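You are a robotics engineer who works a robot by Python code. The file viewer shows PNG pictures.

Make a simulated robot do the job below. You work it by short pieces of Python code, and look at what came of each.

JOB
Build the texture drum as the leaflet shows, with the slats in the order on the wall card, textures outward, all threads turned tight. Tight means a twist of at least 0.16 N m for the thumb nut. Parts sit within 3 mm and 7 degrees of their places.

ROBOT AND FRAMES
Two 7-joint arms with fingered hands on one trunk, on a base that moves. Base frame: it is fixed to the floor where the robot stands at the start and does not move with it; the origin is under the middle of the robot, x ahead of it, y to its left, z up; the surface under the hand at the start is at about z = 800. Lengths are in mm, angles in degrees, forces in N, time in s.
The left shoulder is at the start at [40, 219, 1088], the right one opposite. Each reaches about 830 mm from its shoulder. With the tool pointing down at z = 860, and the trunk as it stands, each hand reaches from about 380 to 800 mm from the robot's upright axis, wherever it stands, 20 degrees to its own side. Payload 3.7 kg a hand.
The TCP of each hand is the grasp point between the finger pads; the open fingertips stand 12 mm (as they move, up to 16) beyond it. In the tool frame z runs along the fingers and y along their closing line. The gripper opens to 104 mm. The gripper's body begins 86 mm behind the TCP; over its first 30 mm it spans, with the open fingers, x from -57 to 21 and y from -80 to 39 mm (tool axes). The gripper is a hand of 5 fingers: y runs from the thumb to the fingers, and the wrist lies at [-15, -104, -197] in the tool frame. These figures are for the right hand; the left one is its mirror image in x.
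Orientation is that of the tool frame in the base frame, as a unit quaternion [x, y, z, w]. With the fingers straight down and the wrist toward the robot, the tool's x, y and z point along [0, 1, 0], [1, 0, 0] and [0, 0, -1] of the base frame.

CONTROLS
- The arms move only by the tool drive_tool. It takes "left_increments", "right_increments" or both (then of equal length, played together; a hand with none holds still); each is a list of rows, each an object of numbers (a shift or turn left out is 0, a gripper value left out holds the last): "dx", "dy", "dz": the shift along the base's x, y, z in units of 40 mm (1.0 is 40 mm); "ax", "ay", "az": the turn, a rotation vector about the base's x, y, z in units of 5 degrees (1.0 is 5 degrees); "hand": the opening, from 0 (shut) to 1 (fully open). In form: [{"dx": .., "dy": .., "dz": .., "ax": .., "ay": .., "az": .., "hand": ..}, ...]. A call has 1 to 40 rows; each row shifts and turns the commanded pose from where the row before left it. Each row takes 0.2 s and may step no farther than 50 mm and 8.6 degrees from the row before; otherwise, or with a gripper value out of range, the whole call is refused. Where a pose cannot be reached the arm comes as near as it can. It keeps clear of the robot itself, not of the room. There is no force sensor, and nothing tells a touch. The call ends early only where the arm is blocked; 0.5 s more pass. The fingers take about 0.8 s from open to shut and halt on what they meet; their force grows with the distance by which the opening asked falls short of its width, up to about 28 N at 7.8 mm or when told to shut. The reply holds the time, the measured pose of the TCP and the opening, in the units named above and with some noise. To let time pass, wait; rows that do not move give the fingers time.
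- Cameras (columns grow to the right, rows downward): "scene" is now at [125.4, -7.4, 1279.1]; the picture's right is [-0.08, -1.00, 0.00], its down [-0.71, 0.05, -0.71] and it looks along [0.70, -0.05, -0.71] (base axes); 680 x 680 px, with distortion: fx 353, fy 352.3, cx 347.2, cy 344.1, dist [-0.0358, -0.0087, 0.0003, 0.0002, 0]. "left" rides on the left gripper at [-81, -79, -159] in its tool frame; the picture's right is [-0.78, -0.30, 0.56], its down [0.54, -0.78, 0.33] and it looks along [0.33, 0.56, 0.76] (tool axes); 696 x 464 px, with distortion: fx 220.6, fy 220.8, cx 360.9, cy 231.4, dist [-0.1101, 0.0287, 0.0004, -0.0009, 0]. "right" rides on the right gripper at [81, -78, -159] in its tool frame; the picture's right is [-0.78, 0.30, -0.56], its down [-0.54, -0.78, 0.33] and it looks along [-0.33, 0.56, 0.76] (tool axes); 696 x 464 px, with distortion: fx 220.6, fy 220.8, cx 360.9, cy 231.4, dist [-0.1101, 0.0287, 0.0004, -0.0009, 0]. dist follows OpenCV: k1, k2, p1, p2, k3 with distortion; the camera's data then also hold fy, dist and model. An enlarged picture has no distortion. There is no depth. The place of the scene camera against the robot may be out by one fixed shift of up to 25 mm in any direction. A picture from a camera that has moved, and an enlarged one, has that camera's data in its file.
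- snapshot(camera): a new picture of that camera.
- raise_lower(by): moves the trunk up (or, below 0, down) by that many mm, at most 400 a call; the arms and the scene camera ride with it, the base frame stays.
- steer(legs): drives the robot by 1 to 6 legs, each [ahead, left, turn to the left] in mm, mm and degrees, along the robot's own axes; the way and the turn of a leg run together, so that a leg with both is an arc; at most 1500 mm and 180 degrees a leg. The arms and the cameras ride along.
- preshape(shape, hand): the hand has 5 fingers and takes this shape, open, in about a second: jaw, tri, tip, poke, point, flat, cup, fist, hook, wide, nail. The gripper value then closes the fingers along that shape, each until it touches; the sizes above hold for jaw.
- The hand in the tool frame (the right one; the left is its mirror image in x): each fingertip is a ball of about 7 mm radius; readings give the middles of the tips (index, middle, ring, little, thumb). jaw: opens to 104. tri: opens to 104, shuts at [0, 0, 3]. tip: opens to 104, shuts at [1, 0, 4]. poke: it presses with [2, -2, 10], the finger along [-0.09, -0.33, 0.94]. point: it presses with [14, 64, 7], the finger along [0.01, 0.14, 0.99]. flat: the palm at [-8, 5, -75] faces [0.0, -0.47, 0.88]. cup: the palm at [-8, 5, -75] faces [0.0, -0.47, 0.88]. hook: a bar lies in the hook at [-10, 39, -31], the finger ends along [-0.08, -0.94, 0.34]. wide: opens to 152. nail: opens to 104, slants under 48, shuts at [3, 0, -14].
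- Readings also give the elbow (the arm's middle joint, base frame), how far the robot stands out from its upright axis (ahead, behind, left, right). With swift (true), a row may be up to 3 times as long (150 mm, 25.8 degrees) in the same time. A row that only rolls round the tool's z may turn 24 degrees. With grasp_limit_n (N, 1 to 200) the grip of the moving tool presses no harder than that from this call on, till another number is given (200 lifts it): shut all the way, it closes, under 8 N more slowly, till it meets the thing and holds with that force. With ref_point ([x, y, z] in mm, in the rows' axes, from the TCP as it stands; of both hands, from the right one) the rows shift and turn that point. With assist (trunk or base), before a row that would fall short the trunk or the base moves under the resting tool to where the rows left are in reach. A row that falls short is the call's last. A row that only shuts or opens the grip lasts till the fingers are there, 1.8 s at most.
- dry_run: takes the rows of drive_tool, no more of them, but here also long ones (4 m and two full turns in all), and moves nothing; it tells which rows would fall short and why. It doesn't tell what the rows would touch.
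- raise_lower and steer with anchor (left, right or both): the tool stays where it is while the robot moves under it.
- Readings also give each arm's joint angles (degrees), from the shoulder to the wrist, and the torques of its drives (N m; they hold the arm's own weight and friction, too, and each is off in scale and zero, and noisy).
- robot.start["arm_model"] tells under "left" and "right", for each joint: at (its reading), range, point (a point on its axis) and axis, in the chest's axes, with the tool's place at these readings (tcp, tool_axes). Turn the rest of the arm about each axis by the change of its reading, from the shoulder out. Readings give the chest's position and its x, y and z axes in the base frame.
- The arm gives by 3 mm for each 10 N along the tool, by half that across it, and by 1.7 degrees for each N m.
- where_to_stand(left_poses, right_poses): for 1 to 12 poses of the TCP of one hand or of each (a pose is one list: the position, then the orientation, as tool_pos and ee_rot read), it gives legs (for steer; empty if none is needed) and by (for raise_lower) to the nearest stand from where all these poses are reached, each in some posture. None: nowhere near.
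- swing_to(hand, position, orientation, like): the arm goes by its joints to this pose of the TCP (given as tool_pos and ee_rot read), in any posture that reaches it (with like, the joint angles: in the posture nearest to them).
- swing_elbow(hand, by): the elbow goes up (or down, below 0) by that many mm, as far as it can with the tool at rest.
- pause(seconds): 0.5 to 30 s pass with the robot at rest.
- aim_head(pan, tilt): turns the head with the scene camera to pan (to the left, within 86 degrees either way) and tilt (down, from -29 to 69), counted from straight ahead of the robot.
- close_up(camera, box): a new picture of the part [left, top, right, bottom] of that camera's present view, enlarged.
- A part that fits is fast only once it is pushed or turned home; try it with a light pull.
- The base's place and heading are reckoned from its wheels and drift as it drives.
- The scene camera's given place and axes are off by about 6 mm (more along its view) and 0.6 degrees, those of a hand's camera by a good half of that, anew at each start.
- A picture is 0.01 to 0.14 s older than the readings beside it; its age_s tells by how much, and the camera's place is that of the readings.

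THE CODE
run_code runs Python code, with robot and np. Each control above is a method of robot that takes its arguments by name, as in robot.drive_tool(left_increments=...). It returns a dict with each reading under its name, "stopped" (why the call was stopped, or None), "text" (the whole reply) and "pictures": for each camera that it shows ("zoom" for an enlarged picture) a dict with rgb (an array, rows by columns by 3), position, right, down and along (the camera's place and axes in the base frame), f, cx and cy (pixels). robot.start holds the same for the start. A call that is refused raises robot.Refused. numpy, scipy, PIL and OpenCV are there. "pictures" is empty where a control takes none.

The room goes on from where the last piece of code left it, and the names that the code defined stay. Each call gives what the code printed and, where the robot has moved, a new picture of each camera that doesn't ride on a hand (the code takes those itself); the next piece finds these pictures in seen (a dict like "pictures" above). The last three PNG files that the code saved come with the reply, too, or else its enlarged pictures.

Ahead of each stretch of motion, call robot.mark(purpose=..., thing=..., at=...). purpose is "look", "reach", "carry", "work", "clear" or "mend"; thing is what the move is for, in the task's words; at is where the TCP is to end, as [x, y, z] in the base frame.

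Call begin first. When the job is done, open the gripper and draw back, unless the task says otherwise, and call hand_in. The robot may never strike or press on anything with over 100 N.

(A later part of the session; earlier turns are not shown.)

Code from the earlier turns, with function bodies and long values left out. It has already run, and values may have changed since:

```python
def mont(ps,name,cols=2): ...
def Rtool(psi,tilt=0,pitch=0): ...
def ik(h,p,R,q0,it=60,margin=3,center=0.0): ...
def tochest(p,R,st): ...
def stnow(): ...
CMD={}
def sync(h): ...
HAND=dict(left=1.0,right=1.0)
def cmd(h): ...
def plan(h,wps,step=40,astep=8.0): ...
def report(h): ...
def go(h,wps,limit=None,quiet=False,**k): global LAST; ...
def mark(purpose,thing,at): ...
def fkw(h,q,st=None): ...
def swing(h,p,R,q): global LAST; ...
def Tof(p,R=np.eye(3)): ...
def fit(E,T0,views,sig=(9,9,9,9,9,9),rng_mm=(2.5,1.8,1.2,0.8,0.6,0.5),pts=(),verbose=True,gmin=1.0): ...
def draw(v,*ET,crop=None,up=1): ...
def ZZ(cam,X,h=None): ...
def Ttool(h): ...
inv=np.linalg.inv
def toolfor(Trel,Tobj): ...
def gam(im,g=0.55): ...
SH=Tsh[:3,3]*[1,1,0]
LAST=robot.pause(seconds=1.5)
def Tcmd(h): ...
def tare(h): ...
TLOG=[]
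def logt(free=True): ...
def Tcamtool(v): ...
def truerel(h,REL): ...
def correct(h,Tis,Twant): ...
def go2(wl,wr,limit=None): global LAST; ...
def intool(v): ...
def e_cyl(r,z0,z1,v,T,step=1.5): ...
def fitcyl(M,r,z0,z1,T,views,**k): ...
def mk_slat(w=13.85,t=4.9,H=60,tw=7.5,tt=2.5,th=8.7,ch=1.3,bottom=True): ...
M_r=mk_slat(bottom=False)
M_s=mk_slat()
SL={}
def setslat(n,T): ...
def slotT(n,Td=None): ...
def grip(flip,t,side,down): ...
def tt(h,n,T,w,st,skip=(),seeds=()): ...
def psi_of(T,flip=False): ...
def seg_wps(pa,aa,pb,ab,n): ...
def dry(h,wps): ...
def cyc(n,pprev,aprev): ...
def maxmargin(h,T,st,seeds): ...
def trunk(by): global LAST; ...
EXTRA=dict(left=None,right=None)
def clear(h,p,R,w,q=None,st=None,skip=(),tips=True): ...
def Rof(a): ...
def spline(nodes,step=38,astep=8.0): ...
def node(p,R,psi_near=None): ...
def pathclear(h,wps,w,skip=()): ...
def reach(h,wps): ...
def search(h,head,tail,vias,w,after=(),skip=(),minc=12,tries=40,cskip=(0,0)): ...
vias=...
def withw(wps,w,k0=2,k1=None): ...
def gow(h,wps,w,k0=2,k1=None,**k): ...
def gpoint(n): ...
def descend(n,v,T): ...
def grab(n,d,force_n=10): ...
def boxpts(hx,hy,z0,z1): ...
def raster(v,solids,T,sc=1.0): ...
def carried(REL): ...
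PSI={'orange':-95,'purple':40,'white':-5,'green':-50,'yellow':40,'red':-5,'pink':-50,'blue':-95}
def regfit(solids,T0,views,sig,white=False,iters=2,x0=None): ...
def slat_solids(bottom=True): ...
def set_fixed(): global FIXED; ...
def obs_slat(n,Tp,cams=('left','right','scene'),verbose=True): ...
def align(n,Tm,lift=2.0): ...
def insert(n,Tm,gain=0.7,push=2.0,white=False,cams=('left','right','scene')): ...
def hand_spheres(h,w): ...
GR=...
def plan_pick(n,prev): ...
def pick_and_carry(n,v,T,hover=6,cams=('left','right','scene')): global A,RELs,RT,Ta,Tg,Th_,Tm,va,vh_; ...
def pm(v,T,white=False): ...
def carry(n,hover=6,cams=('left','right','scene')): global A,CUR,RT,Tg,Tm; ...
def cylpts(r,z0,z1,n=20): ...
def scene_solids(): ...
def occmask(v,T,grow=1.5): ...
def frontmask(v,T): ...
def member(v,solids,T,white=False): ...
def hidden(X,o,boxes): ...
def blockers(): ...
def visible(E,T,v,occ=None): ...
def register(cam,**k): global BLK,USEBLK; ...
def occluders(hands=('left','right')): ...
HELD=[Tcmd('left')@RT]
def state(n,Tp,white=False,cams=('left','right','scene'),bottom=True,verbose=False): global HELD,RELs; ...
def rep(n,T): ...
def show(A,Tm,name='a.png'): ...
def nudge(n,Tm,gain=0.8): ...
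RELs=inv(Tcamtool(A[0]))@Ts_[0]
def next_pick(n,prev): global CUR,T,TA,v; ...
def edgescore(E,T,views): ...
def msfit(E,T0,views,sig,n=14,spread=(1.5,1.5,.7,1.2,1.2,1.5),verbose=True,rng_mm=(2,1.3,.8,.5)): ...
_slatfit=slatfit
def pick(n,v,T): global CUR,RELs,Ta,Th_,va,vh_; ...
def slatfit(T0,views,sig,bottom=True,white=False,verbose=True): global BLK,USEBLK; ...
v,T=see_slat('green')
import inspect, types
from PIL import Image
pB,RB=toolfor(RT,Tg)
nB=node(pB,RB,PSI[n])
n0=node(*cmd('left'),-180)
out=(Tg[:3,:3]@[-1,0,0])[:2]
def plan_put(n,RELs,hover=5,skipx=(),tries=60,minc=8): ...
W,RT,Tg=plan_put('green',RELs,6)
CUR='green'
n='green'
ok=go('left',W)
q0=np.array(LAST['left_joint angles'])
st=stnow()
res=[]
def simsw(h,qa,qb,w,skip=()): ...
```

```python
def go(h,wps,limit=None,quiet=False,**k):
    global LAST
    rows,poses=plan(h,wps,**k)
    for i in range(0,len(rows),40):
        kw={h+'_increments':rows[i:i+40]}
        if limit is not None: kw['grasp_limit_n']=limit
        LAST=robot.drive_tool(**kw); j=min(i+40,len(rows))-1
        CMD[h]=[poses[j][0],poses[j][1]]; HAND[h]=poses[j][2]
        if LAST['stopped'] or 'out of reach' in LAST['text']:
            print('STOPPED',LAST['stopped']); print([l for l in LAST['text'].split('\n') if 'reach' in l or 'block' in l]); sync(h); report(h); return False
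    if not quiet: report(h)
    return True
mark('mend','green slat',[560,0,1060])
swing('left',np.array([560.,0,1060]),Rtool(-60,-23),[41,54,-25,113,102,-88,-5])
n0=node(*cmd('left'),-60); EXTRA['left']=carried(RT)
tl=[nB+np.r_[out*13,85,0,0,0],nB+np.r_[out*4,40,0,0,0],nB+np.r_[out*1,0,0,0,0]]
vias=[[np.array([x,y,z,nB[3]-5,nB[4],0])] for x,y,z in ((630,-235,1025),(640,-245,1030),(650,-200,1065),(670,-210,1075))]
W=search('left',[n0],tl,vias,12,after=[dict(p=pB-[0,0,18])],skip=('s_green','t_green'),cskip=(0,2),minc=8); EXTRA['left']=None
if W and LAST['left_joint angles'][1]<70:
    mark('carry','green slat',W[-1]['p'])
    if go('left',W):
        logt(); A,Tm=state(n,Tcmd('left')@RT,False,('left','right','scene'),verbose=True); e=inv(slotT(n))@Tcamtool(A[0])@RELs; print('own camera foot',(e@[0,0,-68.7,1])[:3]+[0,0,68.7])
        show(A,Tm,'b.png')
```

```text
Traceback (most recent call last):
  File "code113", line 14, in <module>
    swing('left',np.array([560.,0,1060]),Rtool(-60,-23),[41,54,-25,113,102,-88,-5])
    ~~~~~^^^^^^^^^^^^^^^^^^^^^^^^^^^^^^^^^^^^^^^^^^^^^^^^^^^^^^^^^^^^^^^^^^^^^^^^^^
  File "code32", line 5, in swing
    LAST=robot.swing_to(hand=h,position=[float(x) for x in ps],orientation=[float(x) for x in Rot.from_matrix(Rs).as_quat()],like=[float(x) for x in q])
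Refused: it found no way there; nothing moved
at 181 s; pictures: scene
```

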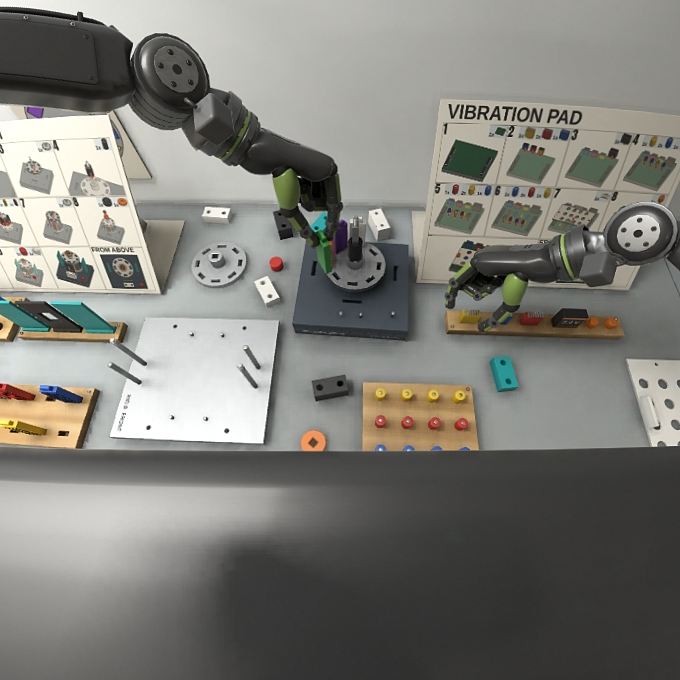

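```python
okk=False
for p,psi,q in [((540,50,1060),-60,[33,63,-17,114,109,-88,-13]),((520,100,1060),-60,[21,73,-8,112,117,-86,-23]),((520,100,1060),-85,[39,61,-21,103,116,-107,-36]),((470,140,1060),-85,[20,73,-7,109,123,-104,-43])]:
    try:
        mark('mend','green slat',p); swing('left',np.array(p,float),Rtool(psi,-23),q); okk=True; break
    except robot.Refused as e: print(p,e)
Image.new('RGB',(8,8)).save('a.png')
```

```text
(540, 50, 1060) it found no way there; nothing moved
left at [ 521.   100.8 1060.5] psi,tilt,pitch [-60.  -23.1   0.2] off cmd [1.  0.8 0.5] [0.1 0.2 0. ] w 6.6 tips [-1.1, 10.2, 3.8] [0.4, -11.6, 3.0] q [21.8, 72.6, -8.4, 111.7, 116.7, -87.0, -22.2] z 1227.7
at 186 s; pictures: scene, a.png
```

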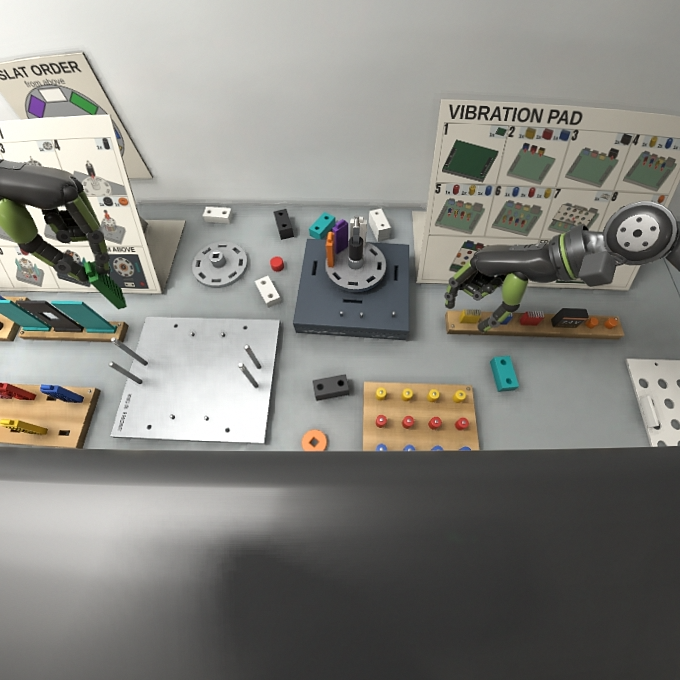

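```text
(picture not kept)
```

```python
vh_=ZZ('left',(Ttool('left')@RELs)[:3,3]-[0,0,25],62); Th_=slatfit(Tcamtool(vh_)@RELs,[vh_],(2,2,1.3,3,3,3.5),True,False); R2=inv(Tcamtool(vh_))@Th_; print(RELs,'\n',R2)
mont([draw(vh_,(M_s,Th_),crop=(Th_[:3,3]-[0,0,22],160),up=1.5)],'a.png',1)
if np.linalg.norm((R2@[0,0,-68,1]-RELs@[0,0,-68,1])[:3])<6:
    RELs=R2; RT=truerel('left',RELs); pB,RB=toolfor(RT,Tg); nB=node(pB,RB,PSI[n]); print(nB)
    n0=node(*cmd('left'),-60); EXTRA['left']=carried(RT)
    tl=[nB+np.r_[out*13,85,0,0,0],nB+np.r_[out*4,40,0,0,0],nB+np.r_[out*1,0,0,0,0]]
    vias=[[np.array([x,y,z,nB[3]-5,nB[4],0])] for x,y,z in ((630,-235,1025),(640,-245,1030),(650,-200,1065),(670,-210,1075))]
    W=search('left',[n0],tl,vias,12,after=[dict(p=pB-[0,0,18])],skip=('s_green','t_green'),cskip=(0,2),minc=10); EXTRA['left']=None
    if W:
        mark('carry','green slat',W[-1]['p'])
        if go('left',W):
            logt(); A,Tm=state(n,Tcmd('left')@RT,False,('left','right','scene'),verbose=True); e=inv(slotT(n))@Tcamtool(A[0])@RELs; print('own camera foot',(e@[0,0,-68.7,1])[:3]+[0,0,68.7])
            show(A,Tm,'b.png')
```

```text
msfit p [ 517.8   98.5 1060.9] yaw 116.0 lean x 1.1 y -4.0 116.0
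[[ 0.1 -0.9 -0.4 -3.8]
 [-1.  -0.1  0.   1.7]
 [-0.1  0.4 -0.9  0.4]
 [ 0.   0.   0.   1. ]] 
 [[ 0.  -0.9 -0.4 -3.6]
 [-1.  -0.1  0.1  1.4]
 [-0.1  0.4 -0.9 -0.1]
 [ 0.   0.   0.   1. ]]
[ 709.9 -231.6  932.8  -47.8  -24.1   -4.1]
path 13 rows via [[650.0, -200.0, 1065.0, -53.0, -24.0, 0.0]] clear (10.7, 'thread', 53, 8) tried 1
left at [ 708.3 -229.5  932.7] psi,tilt,pitch [-45.9 -24.3  -3.7] off cmd [-2.2  2.9 -0.1] [-0.   0.1  0.2] w 6.6 tips [-1.1, 10.2, 3.8] [0.4, -11.6, 3.0] q [49.5, 16.0, -48.0, 79.7, 69.1, -64.5, 1.6] z 1227.4
reg left 4 shift at target [ 0.3  0.8 -1.3] rot [ 0.  -0.1  0.3]
reg right 5 shift at target [-1.  -0.4 -1.2] rot [-0.1 -0.   0.5]
reg scene 5 shift at target [-0.8 -0.4 -0.7] rot [-0.   0.1  0. ]
green own top [ 3.2 -1.7 13.6] foot [ 4.2 -2.1 13.7] rot [-0.3 -0.8  1.5]
green top [ 3.5 -2.6 14.2] foot [ 4.3 -1.1 14.2] rot [ 1.3 -0.7  0.4]
own camera foot [ 3.  -1.7 12.7]
at 189 s; pictures: scene, a.png, b.png
```

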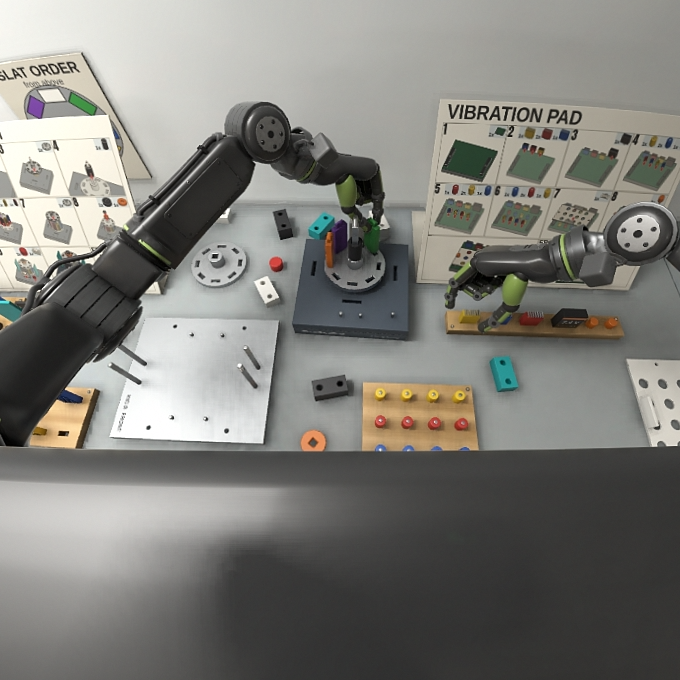

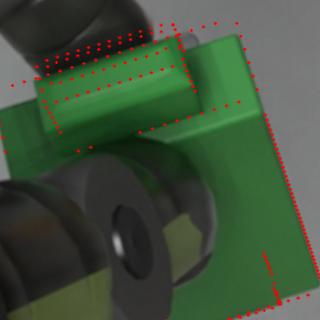

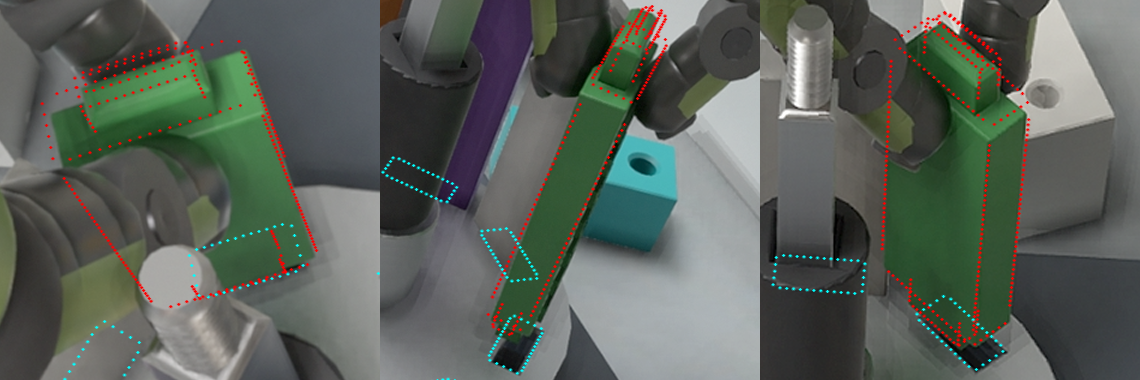

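```python
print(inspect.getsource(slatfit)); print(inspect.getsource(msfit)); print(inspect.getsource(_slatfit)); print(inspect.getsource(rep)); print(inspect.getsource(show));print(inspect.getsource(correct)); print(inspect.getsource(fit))
T2=msfit(M_s,Tm,A,(2.5,2.5,1.5,2.5,2.5,3),n=30); rep('green',T2)
try:
    T3=_slatfit(Tm,A,(2.5,2.5,1.5,2.5,2.5,3),True,False,False); rep('green',T3)
except Exception as e: print(e)
show(A,T2,'b.png')
```

```text
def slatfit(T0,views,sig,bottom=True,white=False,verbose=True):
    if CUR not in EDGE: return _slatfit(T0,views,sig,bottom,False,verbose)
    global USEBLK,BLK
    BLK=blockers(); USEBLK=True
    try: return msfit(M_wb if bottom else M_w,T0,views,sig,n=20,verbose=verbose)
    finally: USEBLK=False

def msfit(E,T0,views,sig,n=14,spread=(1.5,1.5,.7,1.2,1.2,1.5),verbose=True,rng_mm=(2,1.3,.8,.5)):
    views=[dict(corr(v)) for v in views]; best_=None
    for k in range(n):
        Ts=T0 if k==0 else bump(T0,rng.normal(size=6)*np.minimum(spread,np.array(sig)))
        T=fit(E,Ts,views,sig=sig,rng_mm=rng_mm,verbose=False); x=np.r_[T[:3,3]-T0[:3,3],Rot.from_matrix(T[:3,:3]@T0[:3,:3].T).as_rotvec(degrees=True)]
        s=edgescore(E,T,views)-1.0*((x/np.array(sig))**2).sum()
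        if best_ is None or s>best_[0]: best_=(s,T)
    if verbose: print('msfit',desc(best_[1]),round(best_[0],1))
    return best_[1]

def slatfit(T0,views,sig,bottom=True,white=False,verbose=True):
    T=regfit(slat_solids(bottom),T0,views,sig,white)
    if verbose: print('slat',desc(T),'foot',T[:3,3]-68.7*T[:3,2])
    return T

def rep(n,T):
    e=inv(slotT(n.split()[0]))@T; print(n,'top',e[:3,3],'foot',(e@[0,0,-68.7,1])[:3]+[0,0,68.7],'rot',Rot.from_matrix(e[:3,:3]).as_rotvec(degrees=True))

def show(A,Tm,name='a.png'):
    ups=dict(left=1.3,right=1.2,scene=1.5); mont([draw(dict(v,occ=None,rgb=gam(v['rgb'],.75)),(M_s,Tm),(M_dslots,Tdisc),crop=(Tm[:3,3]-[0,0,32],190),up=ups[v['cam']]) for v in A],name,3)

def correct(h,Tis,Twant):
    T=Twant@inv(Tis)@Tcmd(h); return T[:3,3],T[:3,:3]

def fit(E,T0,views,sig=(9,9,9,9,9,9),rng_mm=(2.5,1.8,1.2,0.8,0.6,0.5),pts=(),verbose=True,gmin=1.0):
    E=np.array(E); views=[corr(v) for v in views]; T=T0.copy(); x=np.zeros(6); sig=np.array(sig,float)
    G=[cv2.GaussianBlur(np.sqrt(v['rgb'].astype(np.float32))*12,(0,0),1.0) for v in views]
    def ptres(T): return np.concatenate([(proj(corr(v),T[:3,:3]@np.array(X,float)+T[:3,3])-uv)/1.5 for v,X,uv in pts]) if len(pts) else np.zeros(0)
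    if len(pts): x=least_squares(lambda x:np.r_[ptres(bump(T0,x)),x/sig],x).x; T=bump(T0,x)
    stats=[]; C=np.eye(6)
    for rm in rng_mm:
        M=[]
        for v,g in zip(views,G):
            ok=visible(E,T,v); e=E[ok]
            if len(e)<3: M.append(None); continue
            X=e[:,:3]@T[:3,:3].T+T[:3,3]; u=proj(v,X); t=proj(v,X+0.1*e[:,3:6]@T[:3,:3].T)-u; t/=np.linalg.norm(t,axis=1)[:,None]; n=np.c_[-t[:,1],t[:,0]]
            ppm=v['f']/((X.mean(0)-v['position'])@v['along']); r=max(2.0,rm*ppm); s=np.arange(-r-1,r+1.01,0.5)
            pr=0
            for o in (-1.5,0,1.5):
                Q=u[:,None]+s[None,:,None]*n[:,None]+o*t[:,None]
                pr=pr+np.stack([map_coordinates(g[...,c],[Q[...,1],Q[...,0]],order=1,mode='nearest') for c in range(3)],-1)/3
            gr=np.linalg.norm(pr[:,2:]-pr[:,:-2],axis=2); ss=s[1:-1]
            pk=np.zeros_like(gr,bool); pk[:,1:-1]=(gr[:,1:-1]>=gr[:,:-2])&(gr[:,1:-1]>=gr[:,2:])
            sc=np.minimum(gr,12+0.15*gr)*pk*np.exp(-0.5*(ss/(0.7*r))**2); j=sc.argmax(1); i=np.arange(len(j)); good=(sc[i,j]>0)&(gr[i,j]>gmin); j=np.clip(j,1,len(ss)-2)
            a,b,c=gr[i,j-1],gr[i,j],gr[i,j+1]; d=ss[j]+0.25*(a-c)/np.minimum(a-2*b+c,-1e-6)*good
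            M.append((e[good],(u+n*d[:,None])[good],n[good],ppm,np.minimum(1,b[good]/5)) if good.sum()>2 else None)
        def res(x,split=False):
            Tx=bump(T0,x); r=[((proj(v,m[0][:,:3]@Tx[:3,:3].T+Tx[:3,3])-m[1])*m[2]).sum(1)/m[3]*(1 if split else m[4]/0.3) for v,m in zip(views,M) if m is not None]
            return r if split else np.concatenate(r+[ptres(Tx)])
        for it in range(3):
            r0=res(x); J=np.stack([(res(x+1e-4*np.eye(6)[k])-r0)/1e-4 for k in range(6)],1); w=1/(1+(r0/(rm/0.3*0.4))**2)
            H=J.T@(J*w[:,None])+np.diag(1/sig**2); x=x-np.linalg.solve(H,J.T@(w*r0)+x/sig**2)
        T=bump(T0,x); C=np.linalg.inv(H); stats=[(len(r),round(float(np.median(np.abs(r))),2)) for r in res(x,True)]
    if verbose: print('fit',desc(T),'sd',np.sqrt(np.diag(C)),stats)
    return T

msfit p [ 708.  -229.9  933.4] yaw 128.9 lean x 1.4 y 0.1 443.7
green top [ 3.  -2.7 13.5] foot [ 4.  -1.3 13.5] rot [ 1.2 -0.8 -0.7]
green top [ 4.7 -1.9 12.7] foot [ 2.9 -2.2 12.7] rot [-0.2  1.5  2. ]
at 189 s; pictures: b.png
```

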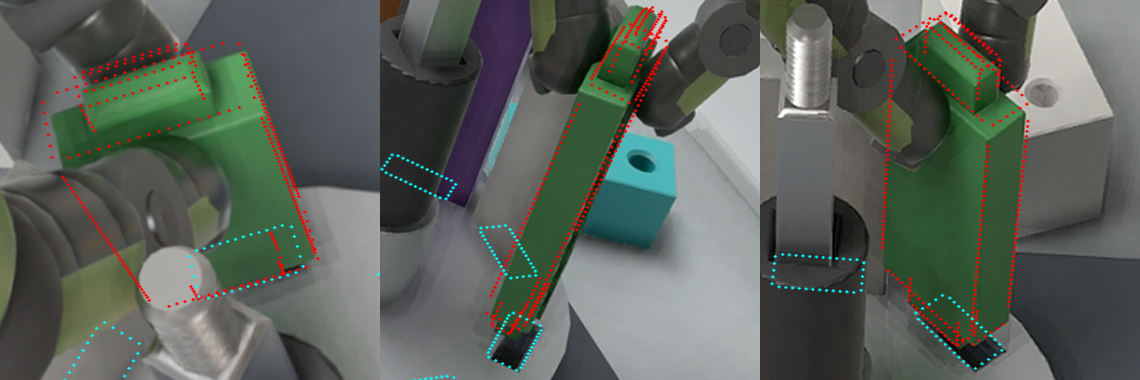

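```python
T4=fit(M_s,T3,A,sig=(1,1,1,1,1,1.5),rng_mm=(0.8,0.6,0.5,0.4),verbose=False); rep('green',T4)
ups=dict(left=1.6,right=1.5,scene=1.9)
mont([draw(dict(v,occ=None,rgb=gam(v['rgb'],.7)),(M_s,TT),crop=(TT[:3,3]-[0,0,32],190),up=1.3) for TT in (T3,T4) for v in A],'b.png',3)
```

```text
green top [ 4.7 -2.  12.3] foot [ 2.6 -2.2 12.3] rot [-0.1  1.7  1.8]
at 189 s; pictures: b.png
```

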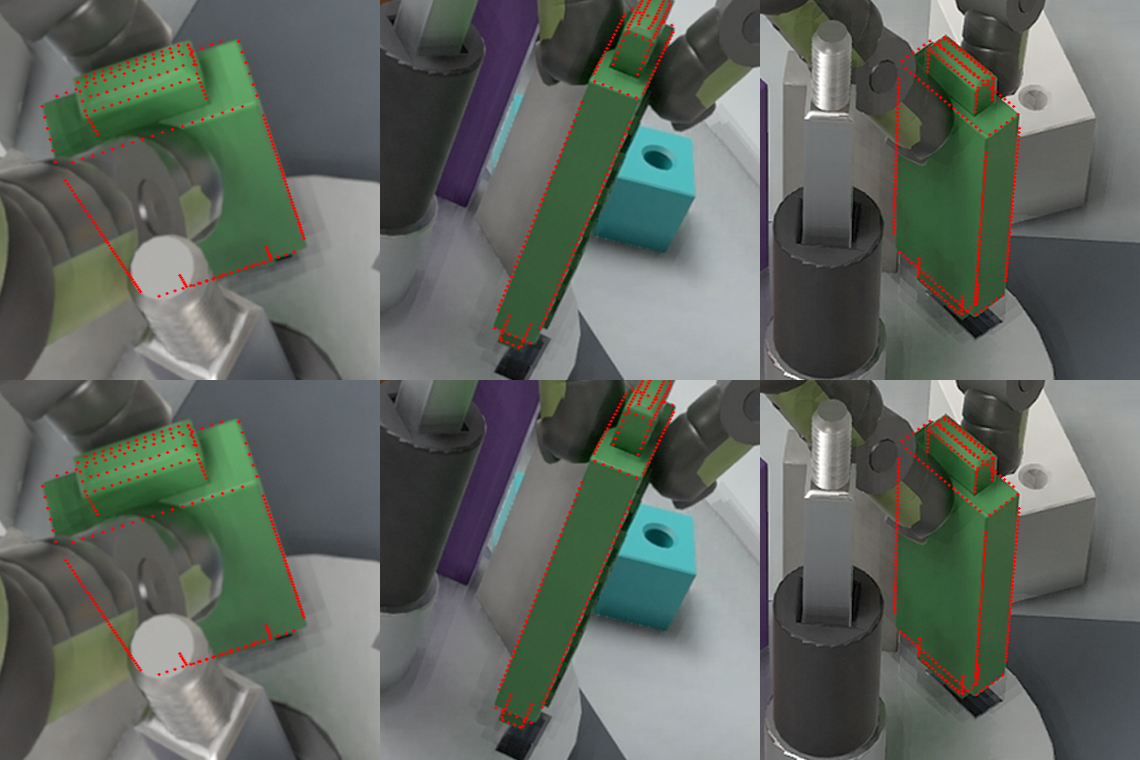

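```python
EDGE={'white'}
Tm=T4; RELs=inv(Tcamtool(A[0]))@Tm
def state(n,Tp,white=False,cams=('left','right','scene'),bottom=True,verbose=False):
    global HELD,RELs
    HELD=[Tp]; A=obs_slat(n,Tp,cams,verbose); HELD=[]
    T0=Tcamtool(A[0])@RELs
    T1=slatfit(T0,A,(2,2,1.3,2.2,2.2,2.5),bottom,white,verbose=False); rep(n+' hue',T1)
    Tm=fit(M_s if bottom else M_r,T1,A,sig=(.6,.6,.6,.6,.6,1),rng_mm=(0.8,0.6,0.5,0.4),verbose=False); rep(n,Tm); return A,Tm
mark('work','green slat',cmd('left')[0]-[0,0,14])
nudge(n,Tm,0.85); A,Tm=state(n,Tof([0,0,12])@slotT(n)); show(A,Tm)
```

```text
green hue top [-0.4  0.3 13. ] foot [-2.1  0.3 13. ] rot [ 0.1  1.4 -0.1]
green top [-0.5  0.3 12.6] foot [-2.2  0.3 12.6] rot [-0.   1.4 -0.6]
at 190 s; pictures: scene, a.png
```

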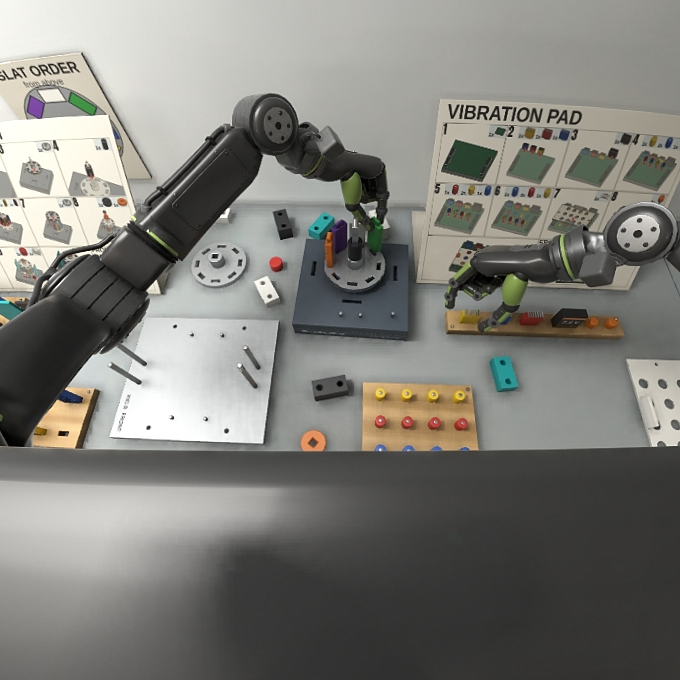

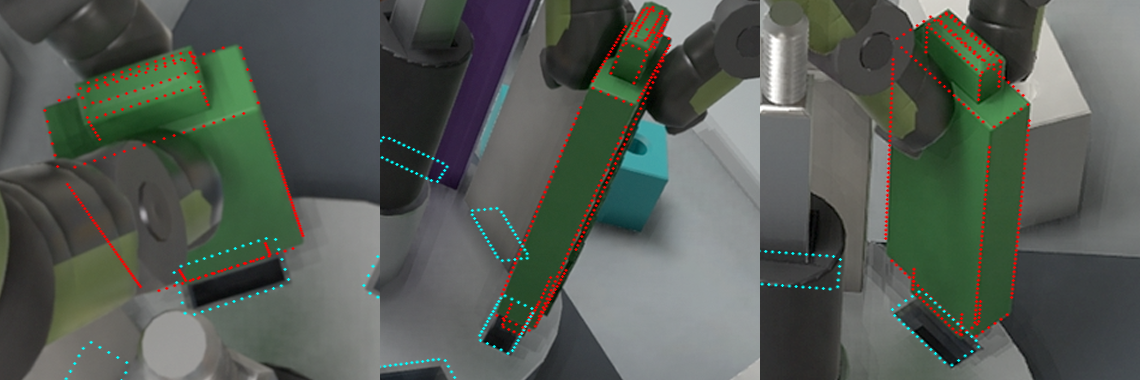

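```python
A,Tm=insert(n,Tm); show(A,Tm)
```

```text
left at [ 712.3 -234.5  919. ] psi,tilt,pitch [-47.5 -24.3  -0.7] off cmd [0.6 1.7 1.1] [-0.1  0.  -0.3] w 6.6 tips [-0.6, 8.0, 3.5] [0.4, -11.6, 3.0] q [51.2, 13.3, -49.3, 74.1, 69.9, -66.0, -0.6] z 1227.5
F [-0.2  1.   2.9]
green hue top [-1.7 -0.2 -0.1] foot [-0.5 -0.1 -0.1] rot [ 0. -1.  0.]
green top [-1.8 -0.3 -0.7] foot [-0.8  0.  -0.7] rot [ 0.2 -0.9  0.1]
at 192 s; pictures: scene, a.png
```

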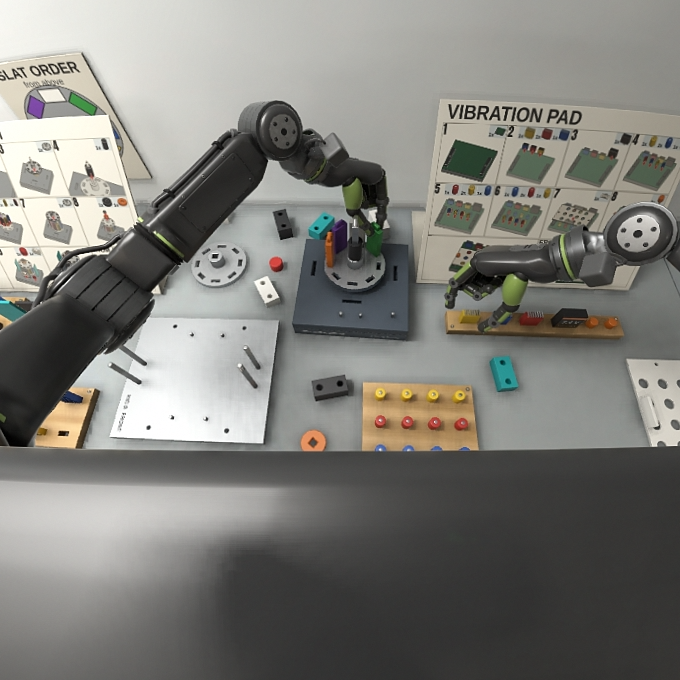

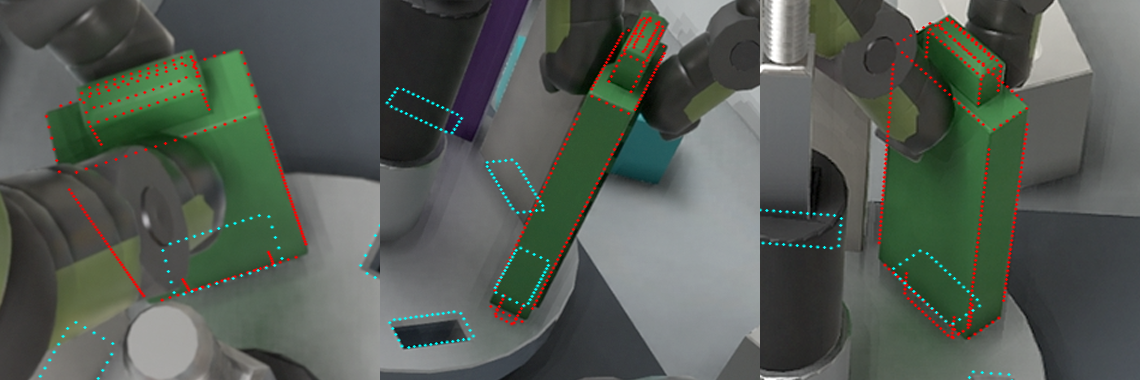

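```python
for t in TLOG[-26:]:
    if t[0]=='left': print(t[1].round(), fkw('left',t[1])[0].round())
st=stnow()
for nn in ('yellow','red','pink','blue'):
    TA=SL[nn]@grip(*GR[nn]); 
    for dz in (0,80):
        o=[]
        for j1 in (20,50,80,110):
            pc,Rc=tochest(TA[:3,3]+[0,0,dz],TA[:3,:3],st); q,e,el=ik('left',pc,Rc,np.array([j1,60,-j1,110,80,-90,-150 if GR[nn][0] else 40.]),80,margin=3,center=0.0); o.append((q.round().astype(int).tolist(),round(float(e))))
        print(nn,dz,o)
Image.new('RGB',(8,8)).save('a.png')
```

```text
[ 101.   50.  -53.  110.   79. -110.   53.] [ 633.   42. 1275.]
[ 66.  17. -77.  72.  42. -54.  70.] [ 818. -194.  913.]
[ 68.  17. -76.  74.  44. -56.  69.] [ 818. -193.  938.]
[  80.   13.  -81.  109.   40. -110.  128.] [ 676. -199. 1046.]
[  96.  124. -119.   90.  135.  -54.  -52.] [384. 365. 906.]
[ 78.  13. -94.  45. 133. -80. -61.] [ 685. -157.  930.]
[  89.   79. -118.  109.   82. -106. -141.] [437. 311. 906.]
[  87.   16. -110.  104.   40.  -85.  151.] [ 707. -169.  934.]
[  82.   83. -114.  125.   80. -106. -128.] [379. 268. 906.]
[  91.   26. -115.   98.   40.  -37.  108.] [ 723. -199.  932.]
[  76.   93. -105.  106.   72. -104. -159.] [385. 400. 910.]
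[-66. 146.  50. 104. 148. -29. -27.] [ 608. -153. 1015.]
[ 50.  16. -48.  80.  69. -64.   2.] [ 710. -227.  934.]
yellow 0 [([-49, 36, 57, 99, 98, -74, -36], 0), ([83, 121, -124, 99, 148, -39, -63], 0), ([93, 125, -126, 99, 137, -43, -55], 0), ([110, 133, -127, 99, 117, -55, -43], 0)]
yellow 80 [([-44, 36, 70, 106, 96, -89, -25], 0), ([74, 128, -106, 106, 144, -45, -52], 0), ([86, 130, -108, 106, 132, -51, -43], 0), ([113, 137, -111, 106, 111, -69, -30], 0)]
red 0 [([-40, 46, 51, 87, 98, -73, -36], 0), ([77, 109, -119, 87, 161, -40, -67], 0), ([93, 113, -126, 87, 147, -43, -57], 0), ([117, 122, -132, 87, 122, -54, -43], 0)]
red 80 [([-36, 46, 63, 93, 94, -87, -25], 0), ([69, 117, -100, 93, 151, -46, -53], 0), ([86, 119, -107, 93, 136, -51, -43], 0), ([116, 125, -115, 93, 115, -66, -31], 0)]
pink 0 [([-35, 50, 51, 76, 99, -77, -43], 0), ([81, 106, -121, 76, 161, -47, -70], 0), ([94, 109, -127, 76, 151, -49, -64], 0), ([121, 118, -133, 76, 125, -60, -50], 0)]
pink 80 [([-32, 51, 63, 83, 94, -90, -33], 0), ([67, 113, -99, 83, 154, -52, -59], 0), ([87, 115, -107, 83, 139, -57, -49], 0), ([118, 121, -116, 83, 116, -70, -38], 0)]
blue 0 [([49, 73, -78, 111, 76, -112, -134], 0), ([50, 73, -79, 111, 76, -112, -134], 0), ([66, 73, -98, 111, 79, -107, -133], 0), ([91, 70, -128, 111, 85, -98, -132], 0)]
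blue 80 [([102, 76, -124, 119, 90, -112, -132], 0), ([101, 77, -122, 119, 90, -112, -132], 0), ([102, 76, -124, 119, 90, -112, -132], 0), ([103, 76, -125, 119, 90, -111, -132], 0)]
at 192 s; pictures: a.png
```

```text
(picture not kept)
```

```python
def simpath(h,wps):
    q=np.array(LAST[h+'_joint angles']); st=stnow(); em=0
    for wp in wps:
        pc,Rc=tochest(wp['p'],wp['R'],st); q,e,el=ik(h,pc,Rc,q,15,margin=0); em=max(em,e)
    return q,em
def search(h,head,tail,vias,w,after=(),skip=(),minc=12,tries=40,cskip=(0,0),qok=None):
    cands=[]
    for v in vias:
        wps=spline(head+list(v)+tail); N=np.array(head+list(v)+tail); d=np.diff(N,axis=0)
        cands.append((len(wps)+0.004*np.linalg.norm(d[:,:3],axis=1).sum()+0.01*np.linalg.norm(d[:,3:],axis=1).sum(),wps,v))
    cands.sort(key=lambda c:c[0]); n=0; last=None; nc=ns=0
    for c,wps,v in cands:
        cl=pathclear(h,wps[cskip[0]:len(wps)-cskip[1]],w,skip)
        if cl[0]<minc: last=last or cl; nc+=1; continue
        q,em=simpath(h,wps)
        if em>3 or (qok and not qok(q)): ns+=1; continue
        ok,t=reach(h,wps+list(after)); n+=1
        if ok: print('path',len(wps),'rows via',np.round(v).tolist(),'clear',cl,'tried',n,'q',q.round()); return wps
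        last=t
        if n>=tries: break
    print('no path',n,nc,ns,last)
print(next_pick('yellow','green'))
```

```text
path 20 rows via [[540.0, 20.0, 985.0, -25.0, -24.0, 0.0]] clear (11.4, 'thread', 1, 0) tried 1 q [  68.  122. -112.  102.  158.  -38.  -67.]
left at [384.4 321.6 908.2] psi,tilt,pitch [ -2.6 -23.5  -0.2] off cmd [ 1.4  1.7 -0.8] [0.1 0.  0. ] w 24.7 tips [-0.4, 20.1, 4.2] [-0.6, -20.3, 2.8] q [80.4, 124.0, -115.9, 101.7, 144.3, -41.6, -56.6] z 1229.8
slat p [384.5 316.7 876.4] yaw -1.9 lean x 0.5 y -0.0 foot [383.9 316.7 807.7]
True
at 199 s; pictures: scene, a.png
```

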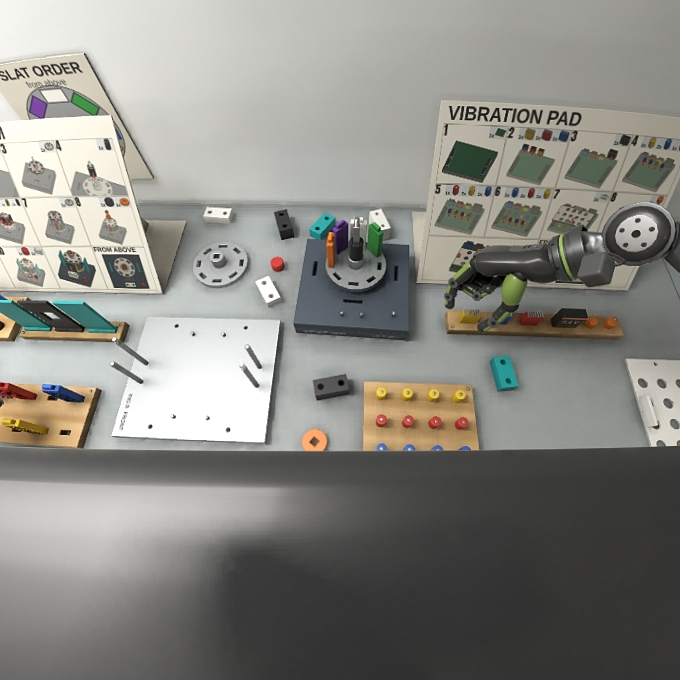

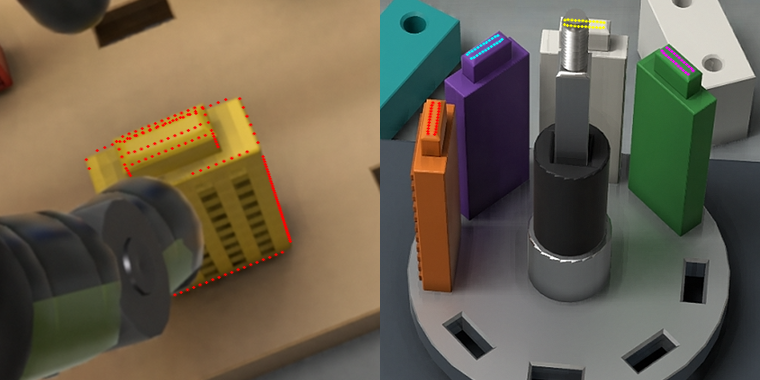

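```python
n='yellow'; okp=pick(n,v,T); print(okp)
def plan_put(n,RELs,hover=5,skipx=(),tries=60,minc=8,bias=(0,0)):
    Tg=Tof([bias[0],bias[1],8.7+hover])@slotT(n); RT=truerel('left',RELs); pB,RB=toolfor(RT,Tg)
    flip=GR[n][0]
    nB=node(pB,RB,PSI[n]); n0=node(*cmd('left'),-180 if flip else 0); EXTRA['left']=carried(RT)
    out=(Tg[:3,:3]@[-1,0,0])[:2]
    head=[n0,n0+[0,0,55,0,0,0]]; tail=[nB+np.r_[out*14,85,0,0,0],nB+np.r_[out*5,40,0,0,0],nB]
    mid=(n0[3]+nB[3])/2; tl=(n0[4]+nB[4])/2
    vias=[[np.array([x,y,z,ps,tl,0])] for x in (480,540,600) for y in (20,90,160,220) for z in (990,1020) for ps in (mid,mid-25,mid-50,mid+25)]
    if pB[1]<SH[1]-10:
        vias+=[[np.array([x,y,z,ps,tl,0]),np.array([x2,y2,z2,nB[3]+dp,nB[4],0])] for x in (480,540) for y in (90,160,220) for z in (1000,) for ps in (mid,mid-25,mid+25,mid+45)
              for (x2,y2,z2) in ((615,-215,1020),(650,-170,1062)) for dp in (0,-15)]
    W=search('left',head,tail,vias,12,after=[dict(p=pB-[0,0,hover+12])],skip=('s_'+n,'t_'+n)+tuple(skipx),cskip=(1,2),minc=minc,tries=tries,qok=lambda q:q[1]<80); EXTRA['left']=None
    return W,RT,Tg
if okp: W,RT,Tg=plan_put(n,RELs,6,bias=(1,-2))
```

```text
d [ -0.6  -2.5 -34.2]
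slat p [384.4 316.9 877. ] yaw -1.4 lean x 0.8 y 0.2 foot [383.5 316.7 808.3]
left to go [ 1.2  1.3 -2.3]
F [ 1.2 -1.2 -2.2]
left at [383.3 318.8 875.6] psi,tilt,pitch [ -2.5 -23.3  -0.2] off cmd [-0.3  0.1  0.6] [0.3 0.  0.1] w 9.4 tips [-0.7, 11.6, 4.6] [0.4, -10.9, 2.6] q [85.6, 121.7, -124.2, 98.9, 145.4, -39.0, -60.7] z 1229.8
F [ 1.5 -0.5 -2.3] w 9.3
slat p [385.8 314.8 908.3] yaw -2.7 lean x 2.3 y -1.1 foot [383.1 316.2 839.6]
[-4.4  1.7 -0.4] [-4.9  2.6 -1.2]
True
path 20 rows via [[540.0, 90.0, 1000.0, -7.0, -24.0, 0.0], [615.0, -215.0, 1020.0, 24.0, -24.0, 0.0]] clear (11.0, 'postsL', 56, 4) tried 1 q [  65.   10.  -91.  107.   21. -106.  138.]
at 203 s; pictures: scene, a.png
```

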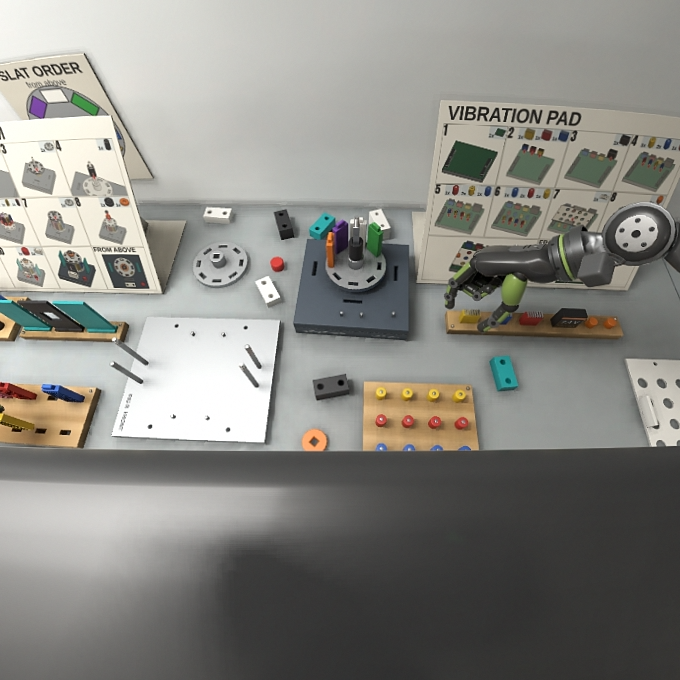

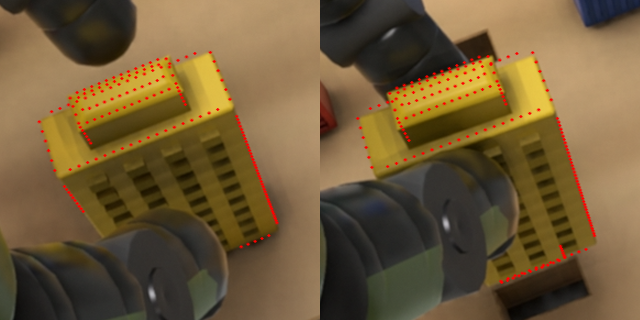

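```python
def docarry(n,W,cams=('left','right','scene')):
    global A,Tm,CUR
    CUR=n; mark('carry',n+' slat',W[-1]['p'])
    if not go('left',W): return False
    logt(); A,Tm=state(n,Tcmd('left')@RT,False,cams,verbose=True); e=inv(slotT(n))@Tcamtool(A[0])@RELs; print('own camera foot',(e@[0,0,-68.7,1])[:3]+[0,0,68.7])
    show(A,Tm,'b.png'); return True
docarry(n,W)
```

```text
left at [ 644.7 -228.9  931.6] psi,tilt,pitch [ 39.7 -24.3  -2.5] off cmd [-0.1 -0.7  0.4] [-0.   0.1 -0.2] w 9.3 tips [-0.7, 11.6, 4.6] [0.4, -10.9, 2.6] q [64.7, 10.1, -90.6, 108.2, 20.2, -106.0, 137.4] z 1229.5
reg left 6 shift at target [ 1.2 -0.  -0.8] rot [ 0.  -0.1  0. ]
reg right 5 shift at target [-1.  -0.3 -1.2] rot [-0.1 -0.   0.5]
reg scene 5 shift at target [-0.5 -0.6 -1.4] rot [ 0.1  0.1 -0.1]
yellow hue top [ 0.9 -2.5 12.1] foot [ 1.7 -2.1 12.1] rot [ 0.4 -0.7  0.1]
yellow top [ 1.3 -2.7 11.8] foot [ 1.  -3.  11.8] rot [-0.2  0.2 -0.6]
own camera foot [ 1.  -2.8 13.6]
at 209 s; pictures: scene, b.png
```

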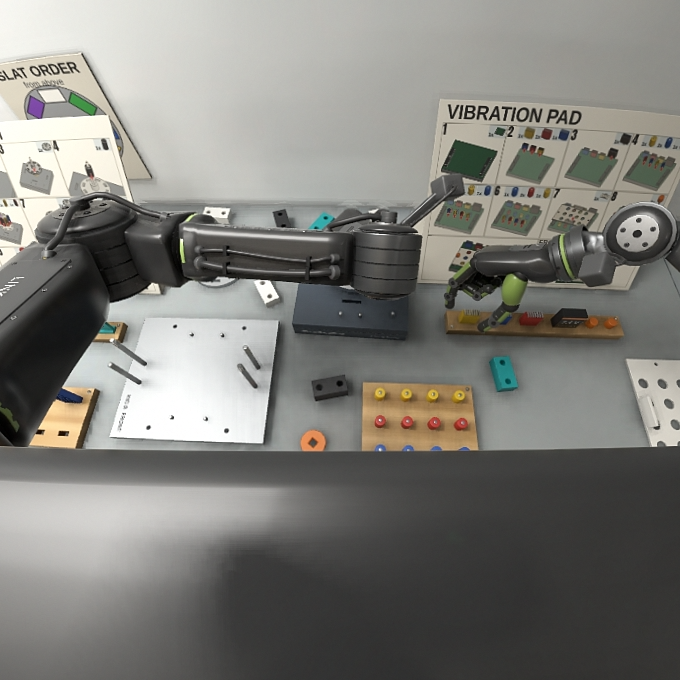

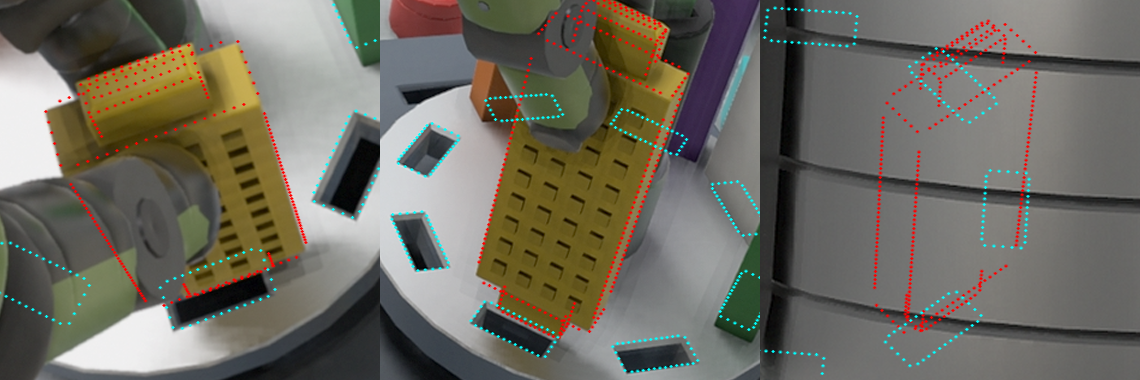

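```python
LR=('left','right')
A,Tm=state(n,Tcmd('left')@RT,False,LR)
mark('work','yellow slat',cmd('left')[0]-[0,0,14])
A,Tm=insert(n,Tm,0.8,cams=LR); show(A,Tm)
```

```text
yellow hue top [ 0.9 -2.5 12.1] foot [ 1.6 -2.  12.1] rot [ 0.4 -0.6  0.4]
yellow top [ 1.3 -2.7 11.8] foot [ 1.1 -3.  11.8] rot [-0.2  0.2 -0.5]
left at [ 642.3 -227.3  918.1] psi,tilt,pitch [ 40.4 -24.   -2.9] off cmd [-0.3 -0.1  0.7] [ 0.1  0.  -0. ] w 9.3 tips [-0.7, 11.6, 4.6] [0.4, -10.9, 2.6] q [63.5, 9.9, -91.6, 107.1, 18.9, -105.8, 137.9] z 1229.5
F [0.1 0.7 2.9]
yellow hue top [ 1.6  0.2 -0.8] foot [ 0.1  0.8 -0.8] rot [0.5 1.2 2.8]
yellow top [ 1.4 -0.  -0.9] foot [ 0.6 -0.2 -0.9] rot [-0.1  0.7  0.1]
at 211 s; pictures: scene, a.png
```

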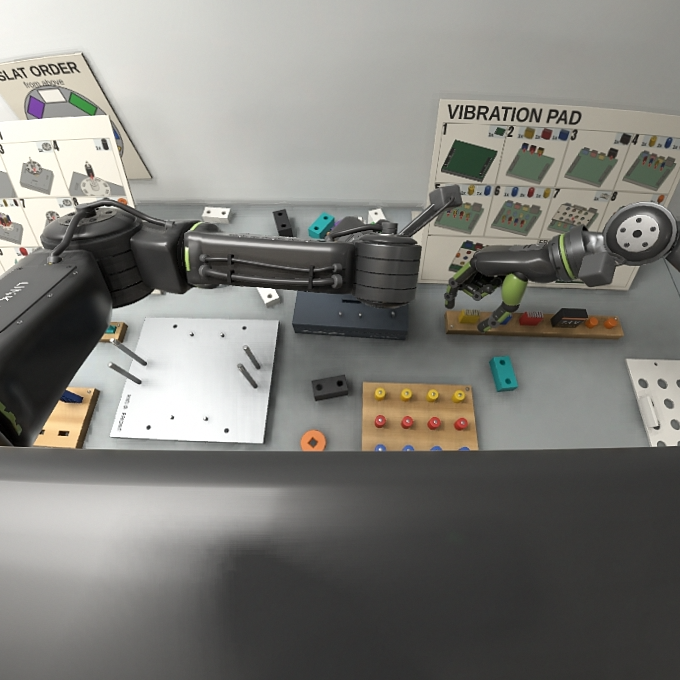

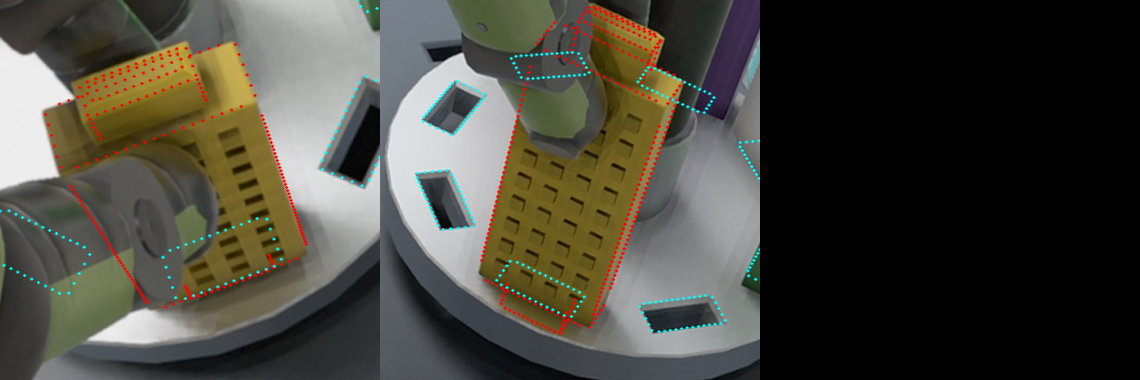

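```python
print(next_pick('red','yellow'))
```

```text
path 20 rows via [[600.0, 20.0, 985.0, 19.0, -24.0, 0.0]] clear (20.3, 't_red', 0, 17) tried 1 q [  85.  115. -116.   90.  145.  -45.  -53.]
left at [438.4 364.7 913.9] psi,tilt,pitch [ -1.2 -23.7  -0.7] off cmd [-0.8  3.5  3.1] [-0.2 -0.1  0.2] w 26.9 tips [1.2, 19.9, 3.8] [0.5, -20.4, 2.7] q [91.4, 115.8, -117.9, 89.4, 139.8, -47.3, -49.6] z 1229.5
slat p [440.9 358.5 877.5] yaw -1.9 lean x 0.2 y -0.2 foot [440.6 358.7 808.8]
True
at 217 s; pictures: scene, a.png
```

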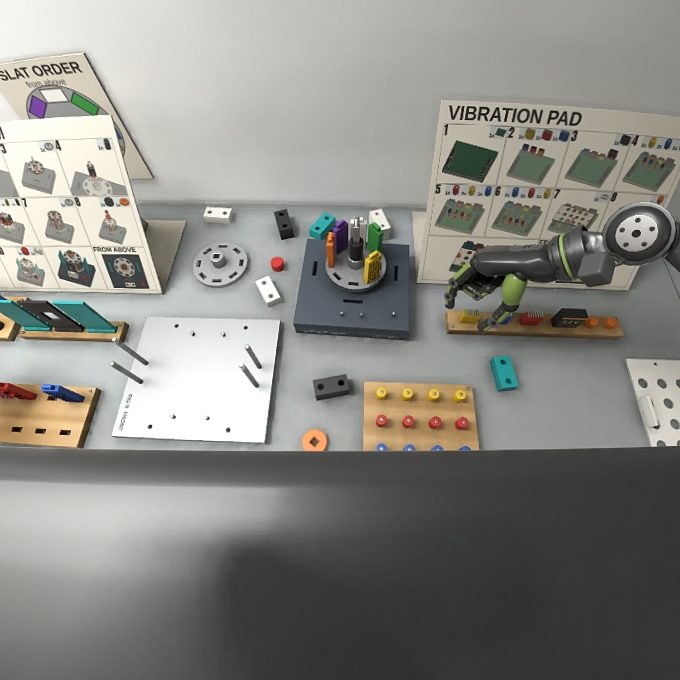

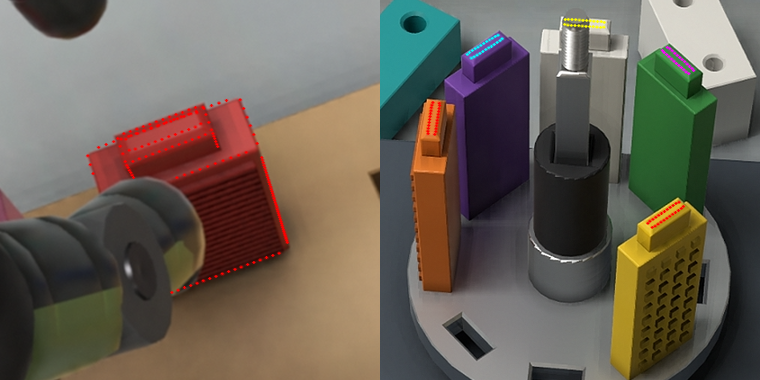

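```python
n='red'; okp=pick(n,v,T); print(okp)
if okp:
    W,RT,Tg=plan_put(n,RELs,6,bias=(-1,-1),minc=12)
    if W: docarry(n,W,LR)
```

```text
d [  1.6  -2.4 -36.5]
slat p [440.4 357.8 877.4] yaw -1.9 lean x 0.4 y -0.2 foot [439.9 358.1 808.7]
left to go [-0.7  3.3 -1. ]
F [-0.6  1.   0.6]
left at [439.5 361.4 876.5] psi,tilt,pitch [ -1.  -23.7  -0.5] off cmd [-0.6 -0.7  0.6] [-0.1 -0.   0.4] w 6.9 tips [-1.5, 9.6, 4.5] [0.3, -12.0, 2.8] q [96.5, 113.4, -127.8, 86.4, 143.5, -43.8, -55.2] z 1229.5
F [ 0.1 -0.5 -1.6] w 6.2
slat p [441.5 356.4 905.1] yaw -3.6 lean x 0.4 y -0.9 foot [440.9 357.5 836.4]
[-4.7  1.5  0.3] [-4.1  0.7  0.6]
True
path 19 rows via [[480.0, 220.0, 990.0, -2.0, -24.0, 0.0]] clear (15.1, 'postsL', 56, 5) tried 1 q [ 59.  34. -81. 118.  28. -66.  93.]
left at [ 638.1 -195.9  934.1] psi,tilt,pitch [ -2.8 -24.7  -1. ] off cmd [ 0.9 -2.   1. ] [-0.2  0.  -0.1] w 6.5 tips [-1.5, 9.6, 4.5] [-1.4, -11.0, 2.9] q [63.1, 34.4, -84.5, 118.0, 28.8, -65.0, 95.5] z 1229.2
reg left 6 shift at target [0.1 0.1 0.7] rot [0.1 0.  0.1]
reg right 5 shift at target [-1.  -0.3 -1.1] rot [ 0.  -0.1  0.5]
red hue top [ 0.5 -2.5 14.8] foot [-2.6 -3.4 14.9] rot [-0.8  2.6  1.8]
red top [ 0.3 -2.3 14.5] foot [-3.  -3.1 14.5] rot [-0.6  2.7  1.9]
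own camera foot [ 0.3 -2.2 14.6]
at 227 s; pictures: scene, a.png, b.png
```

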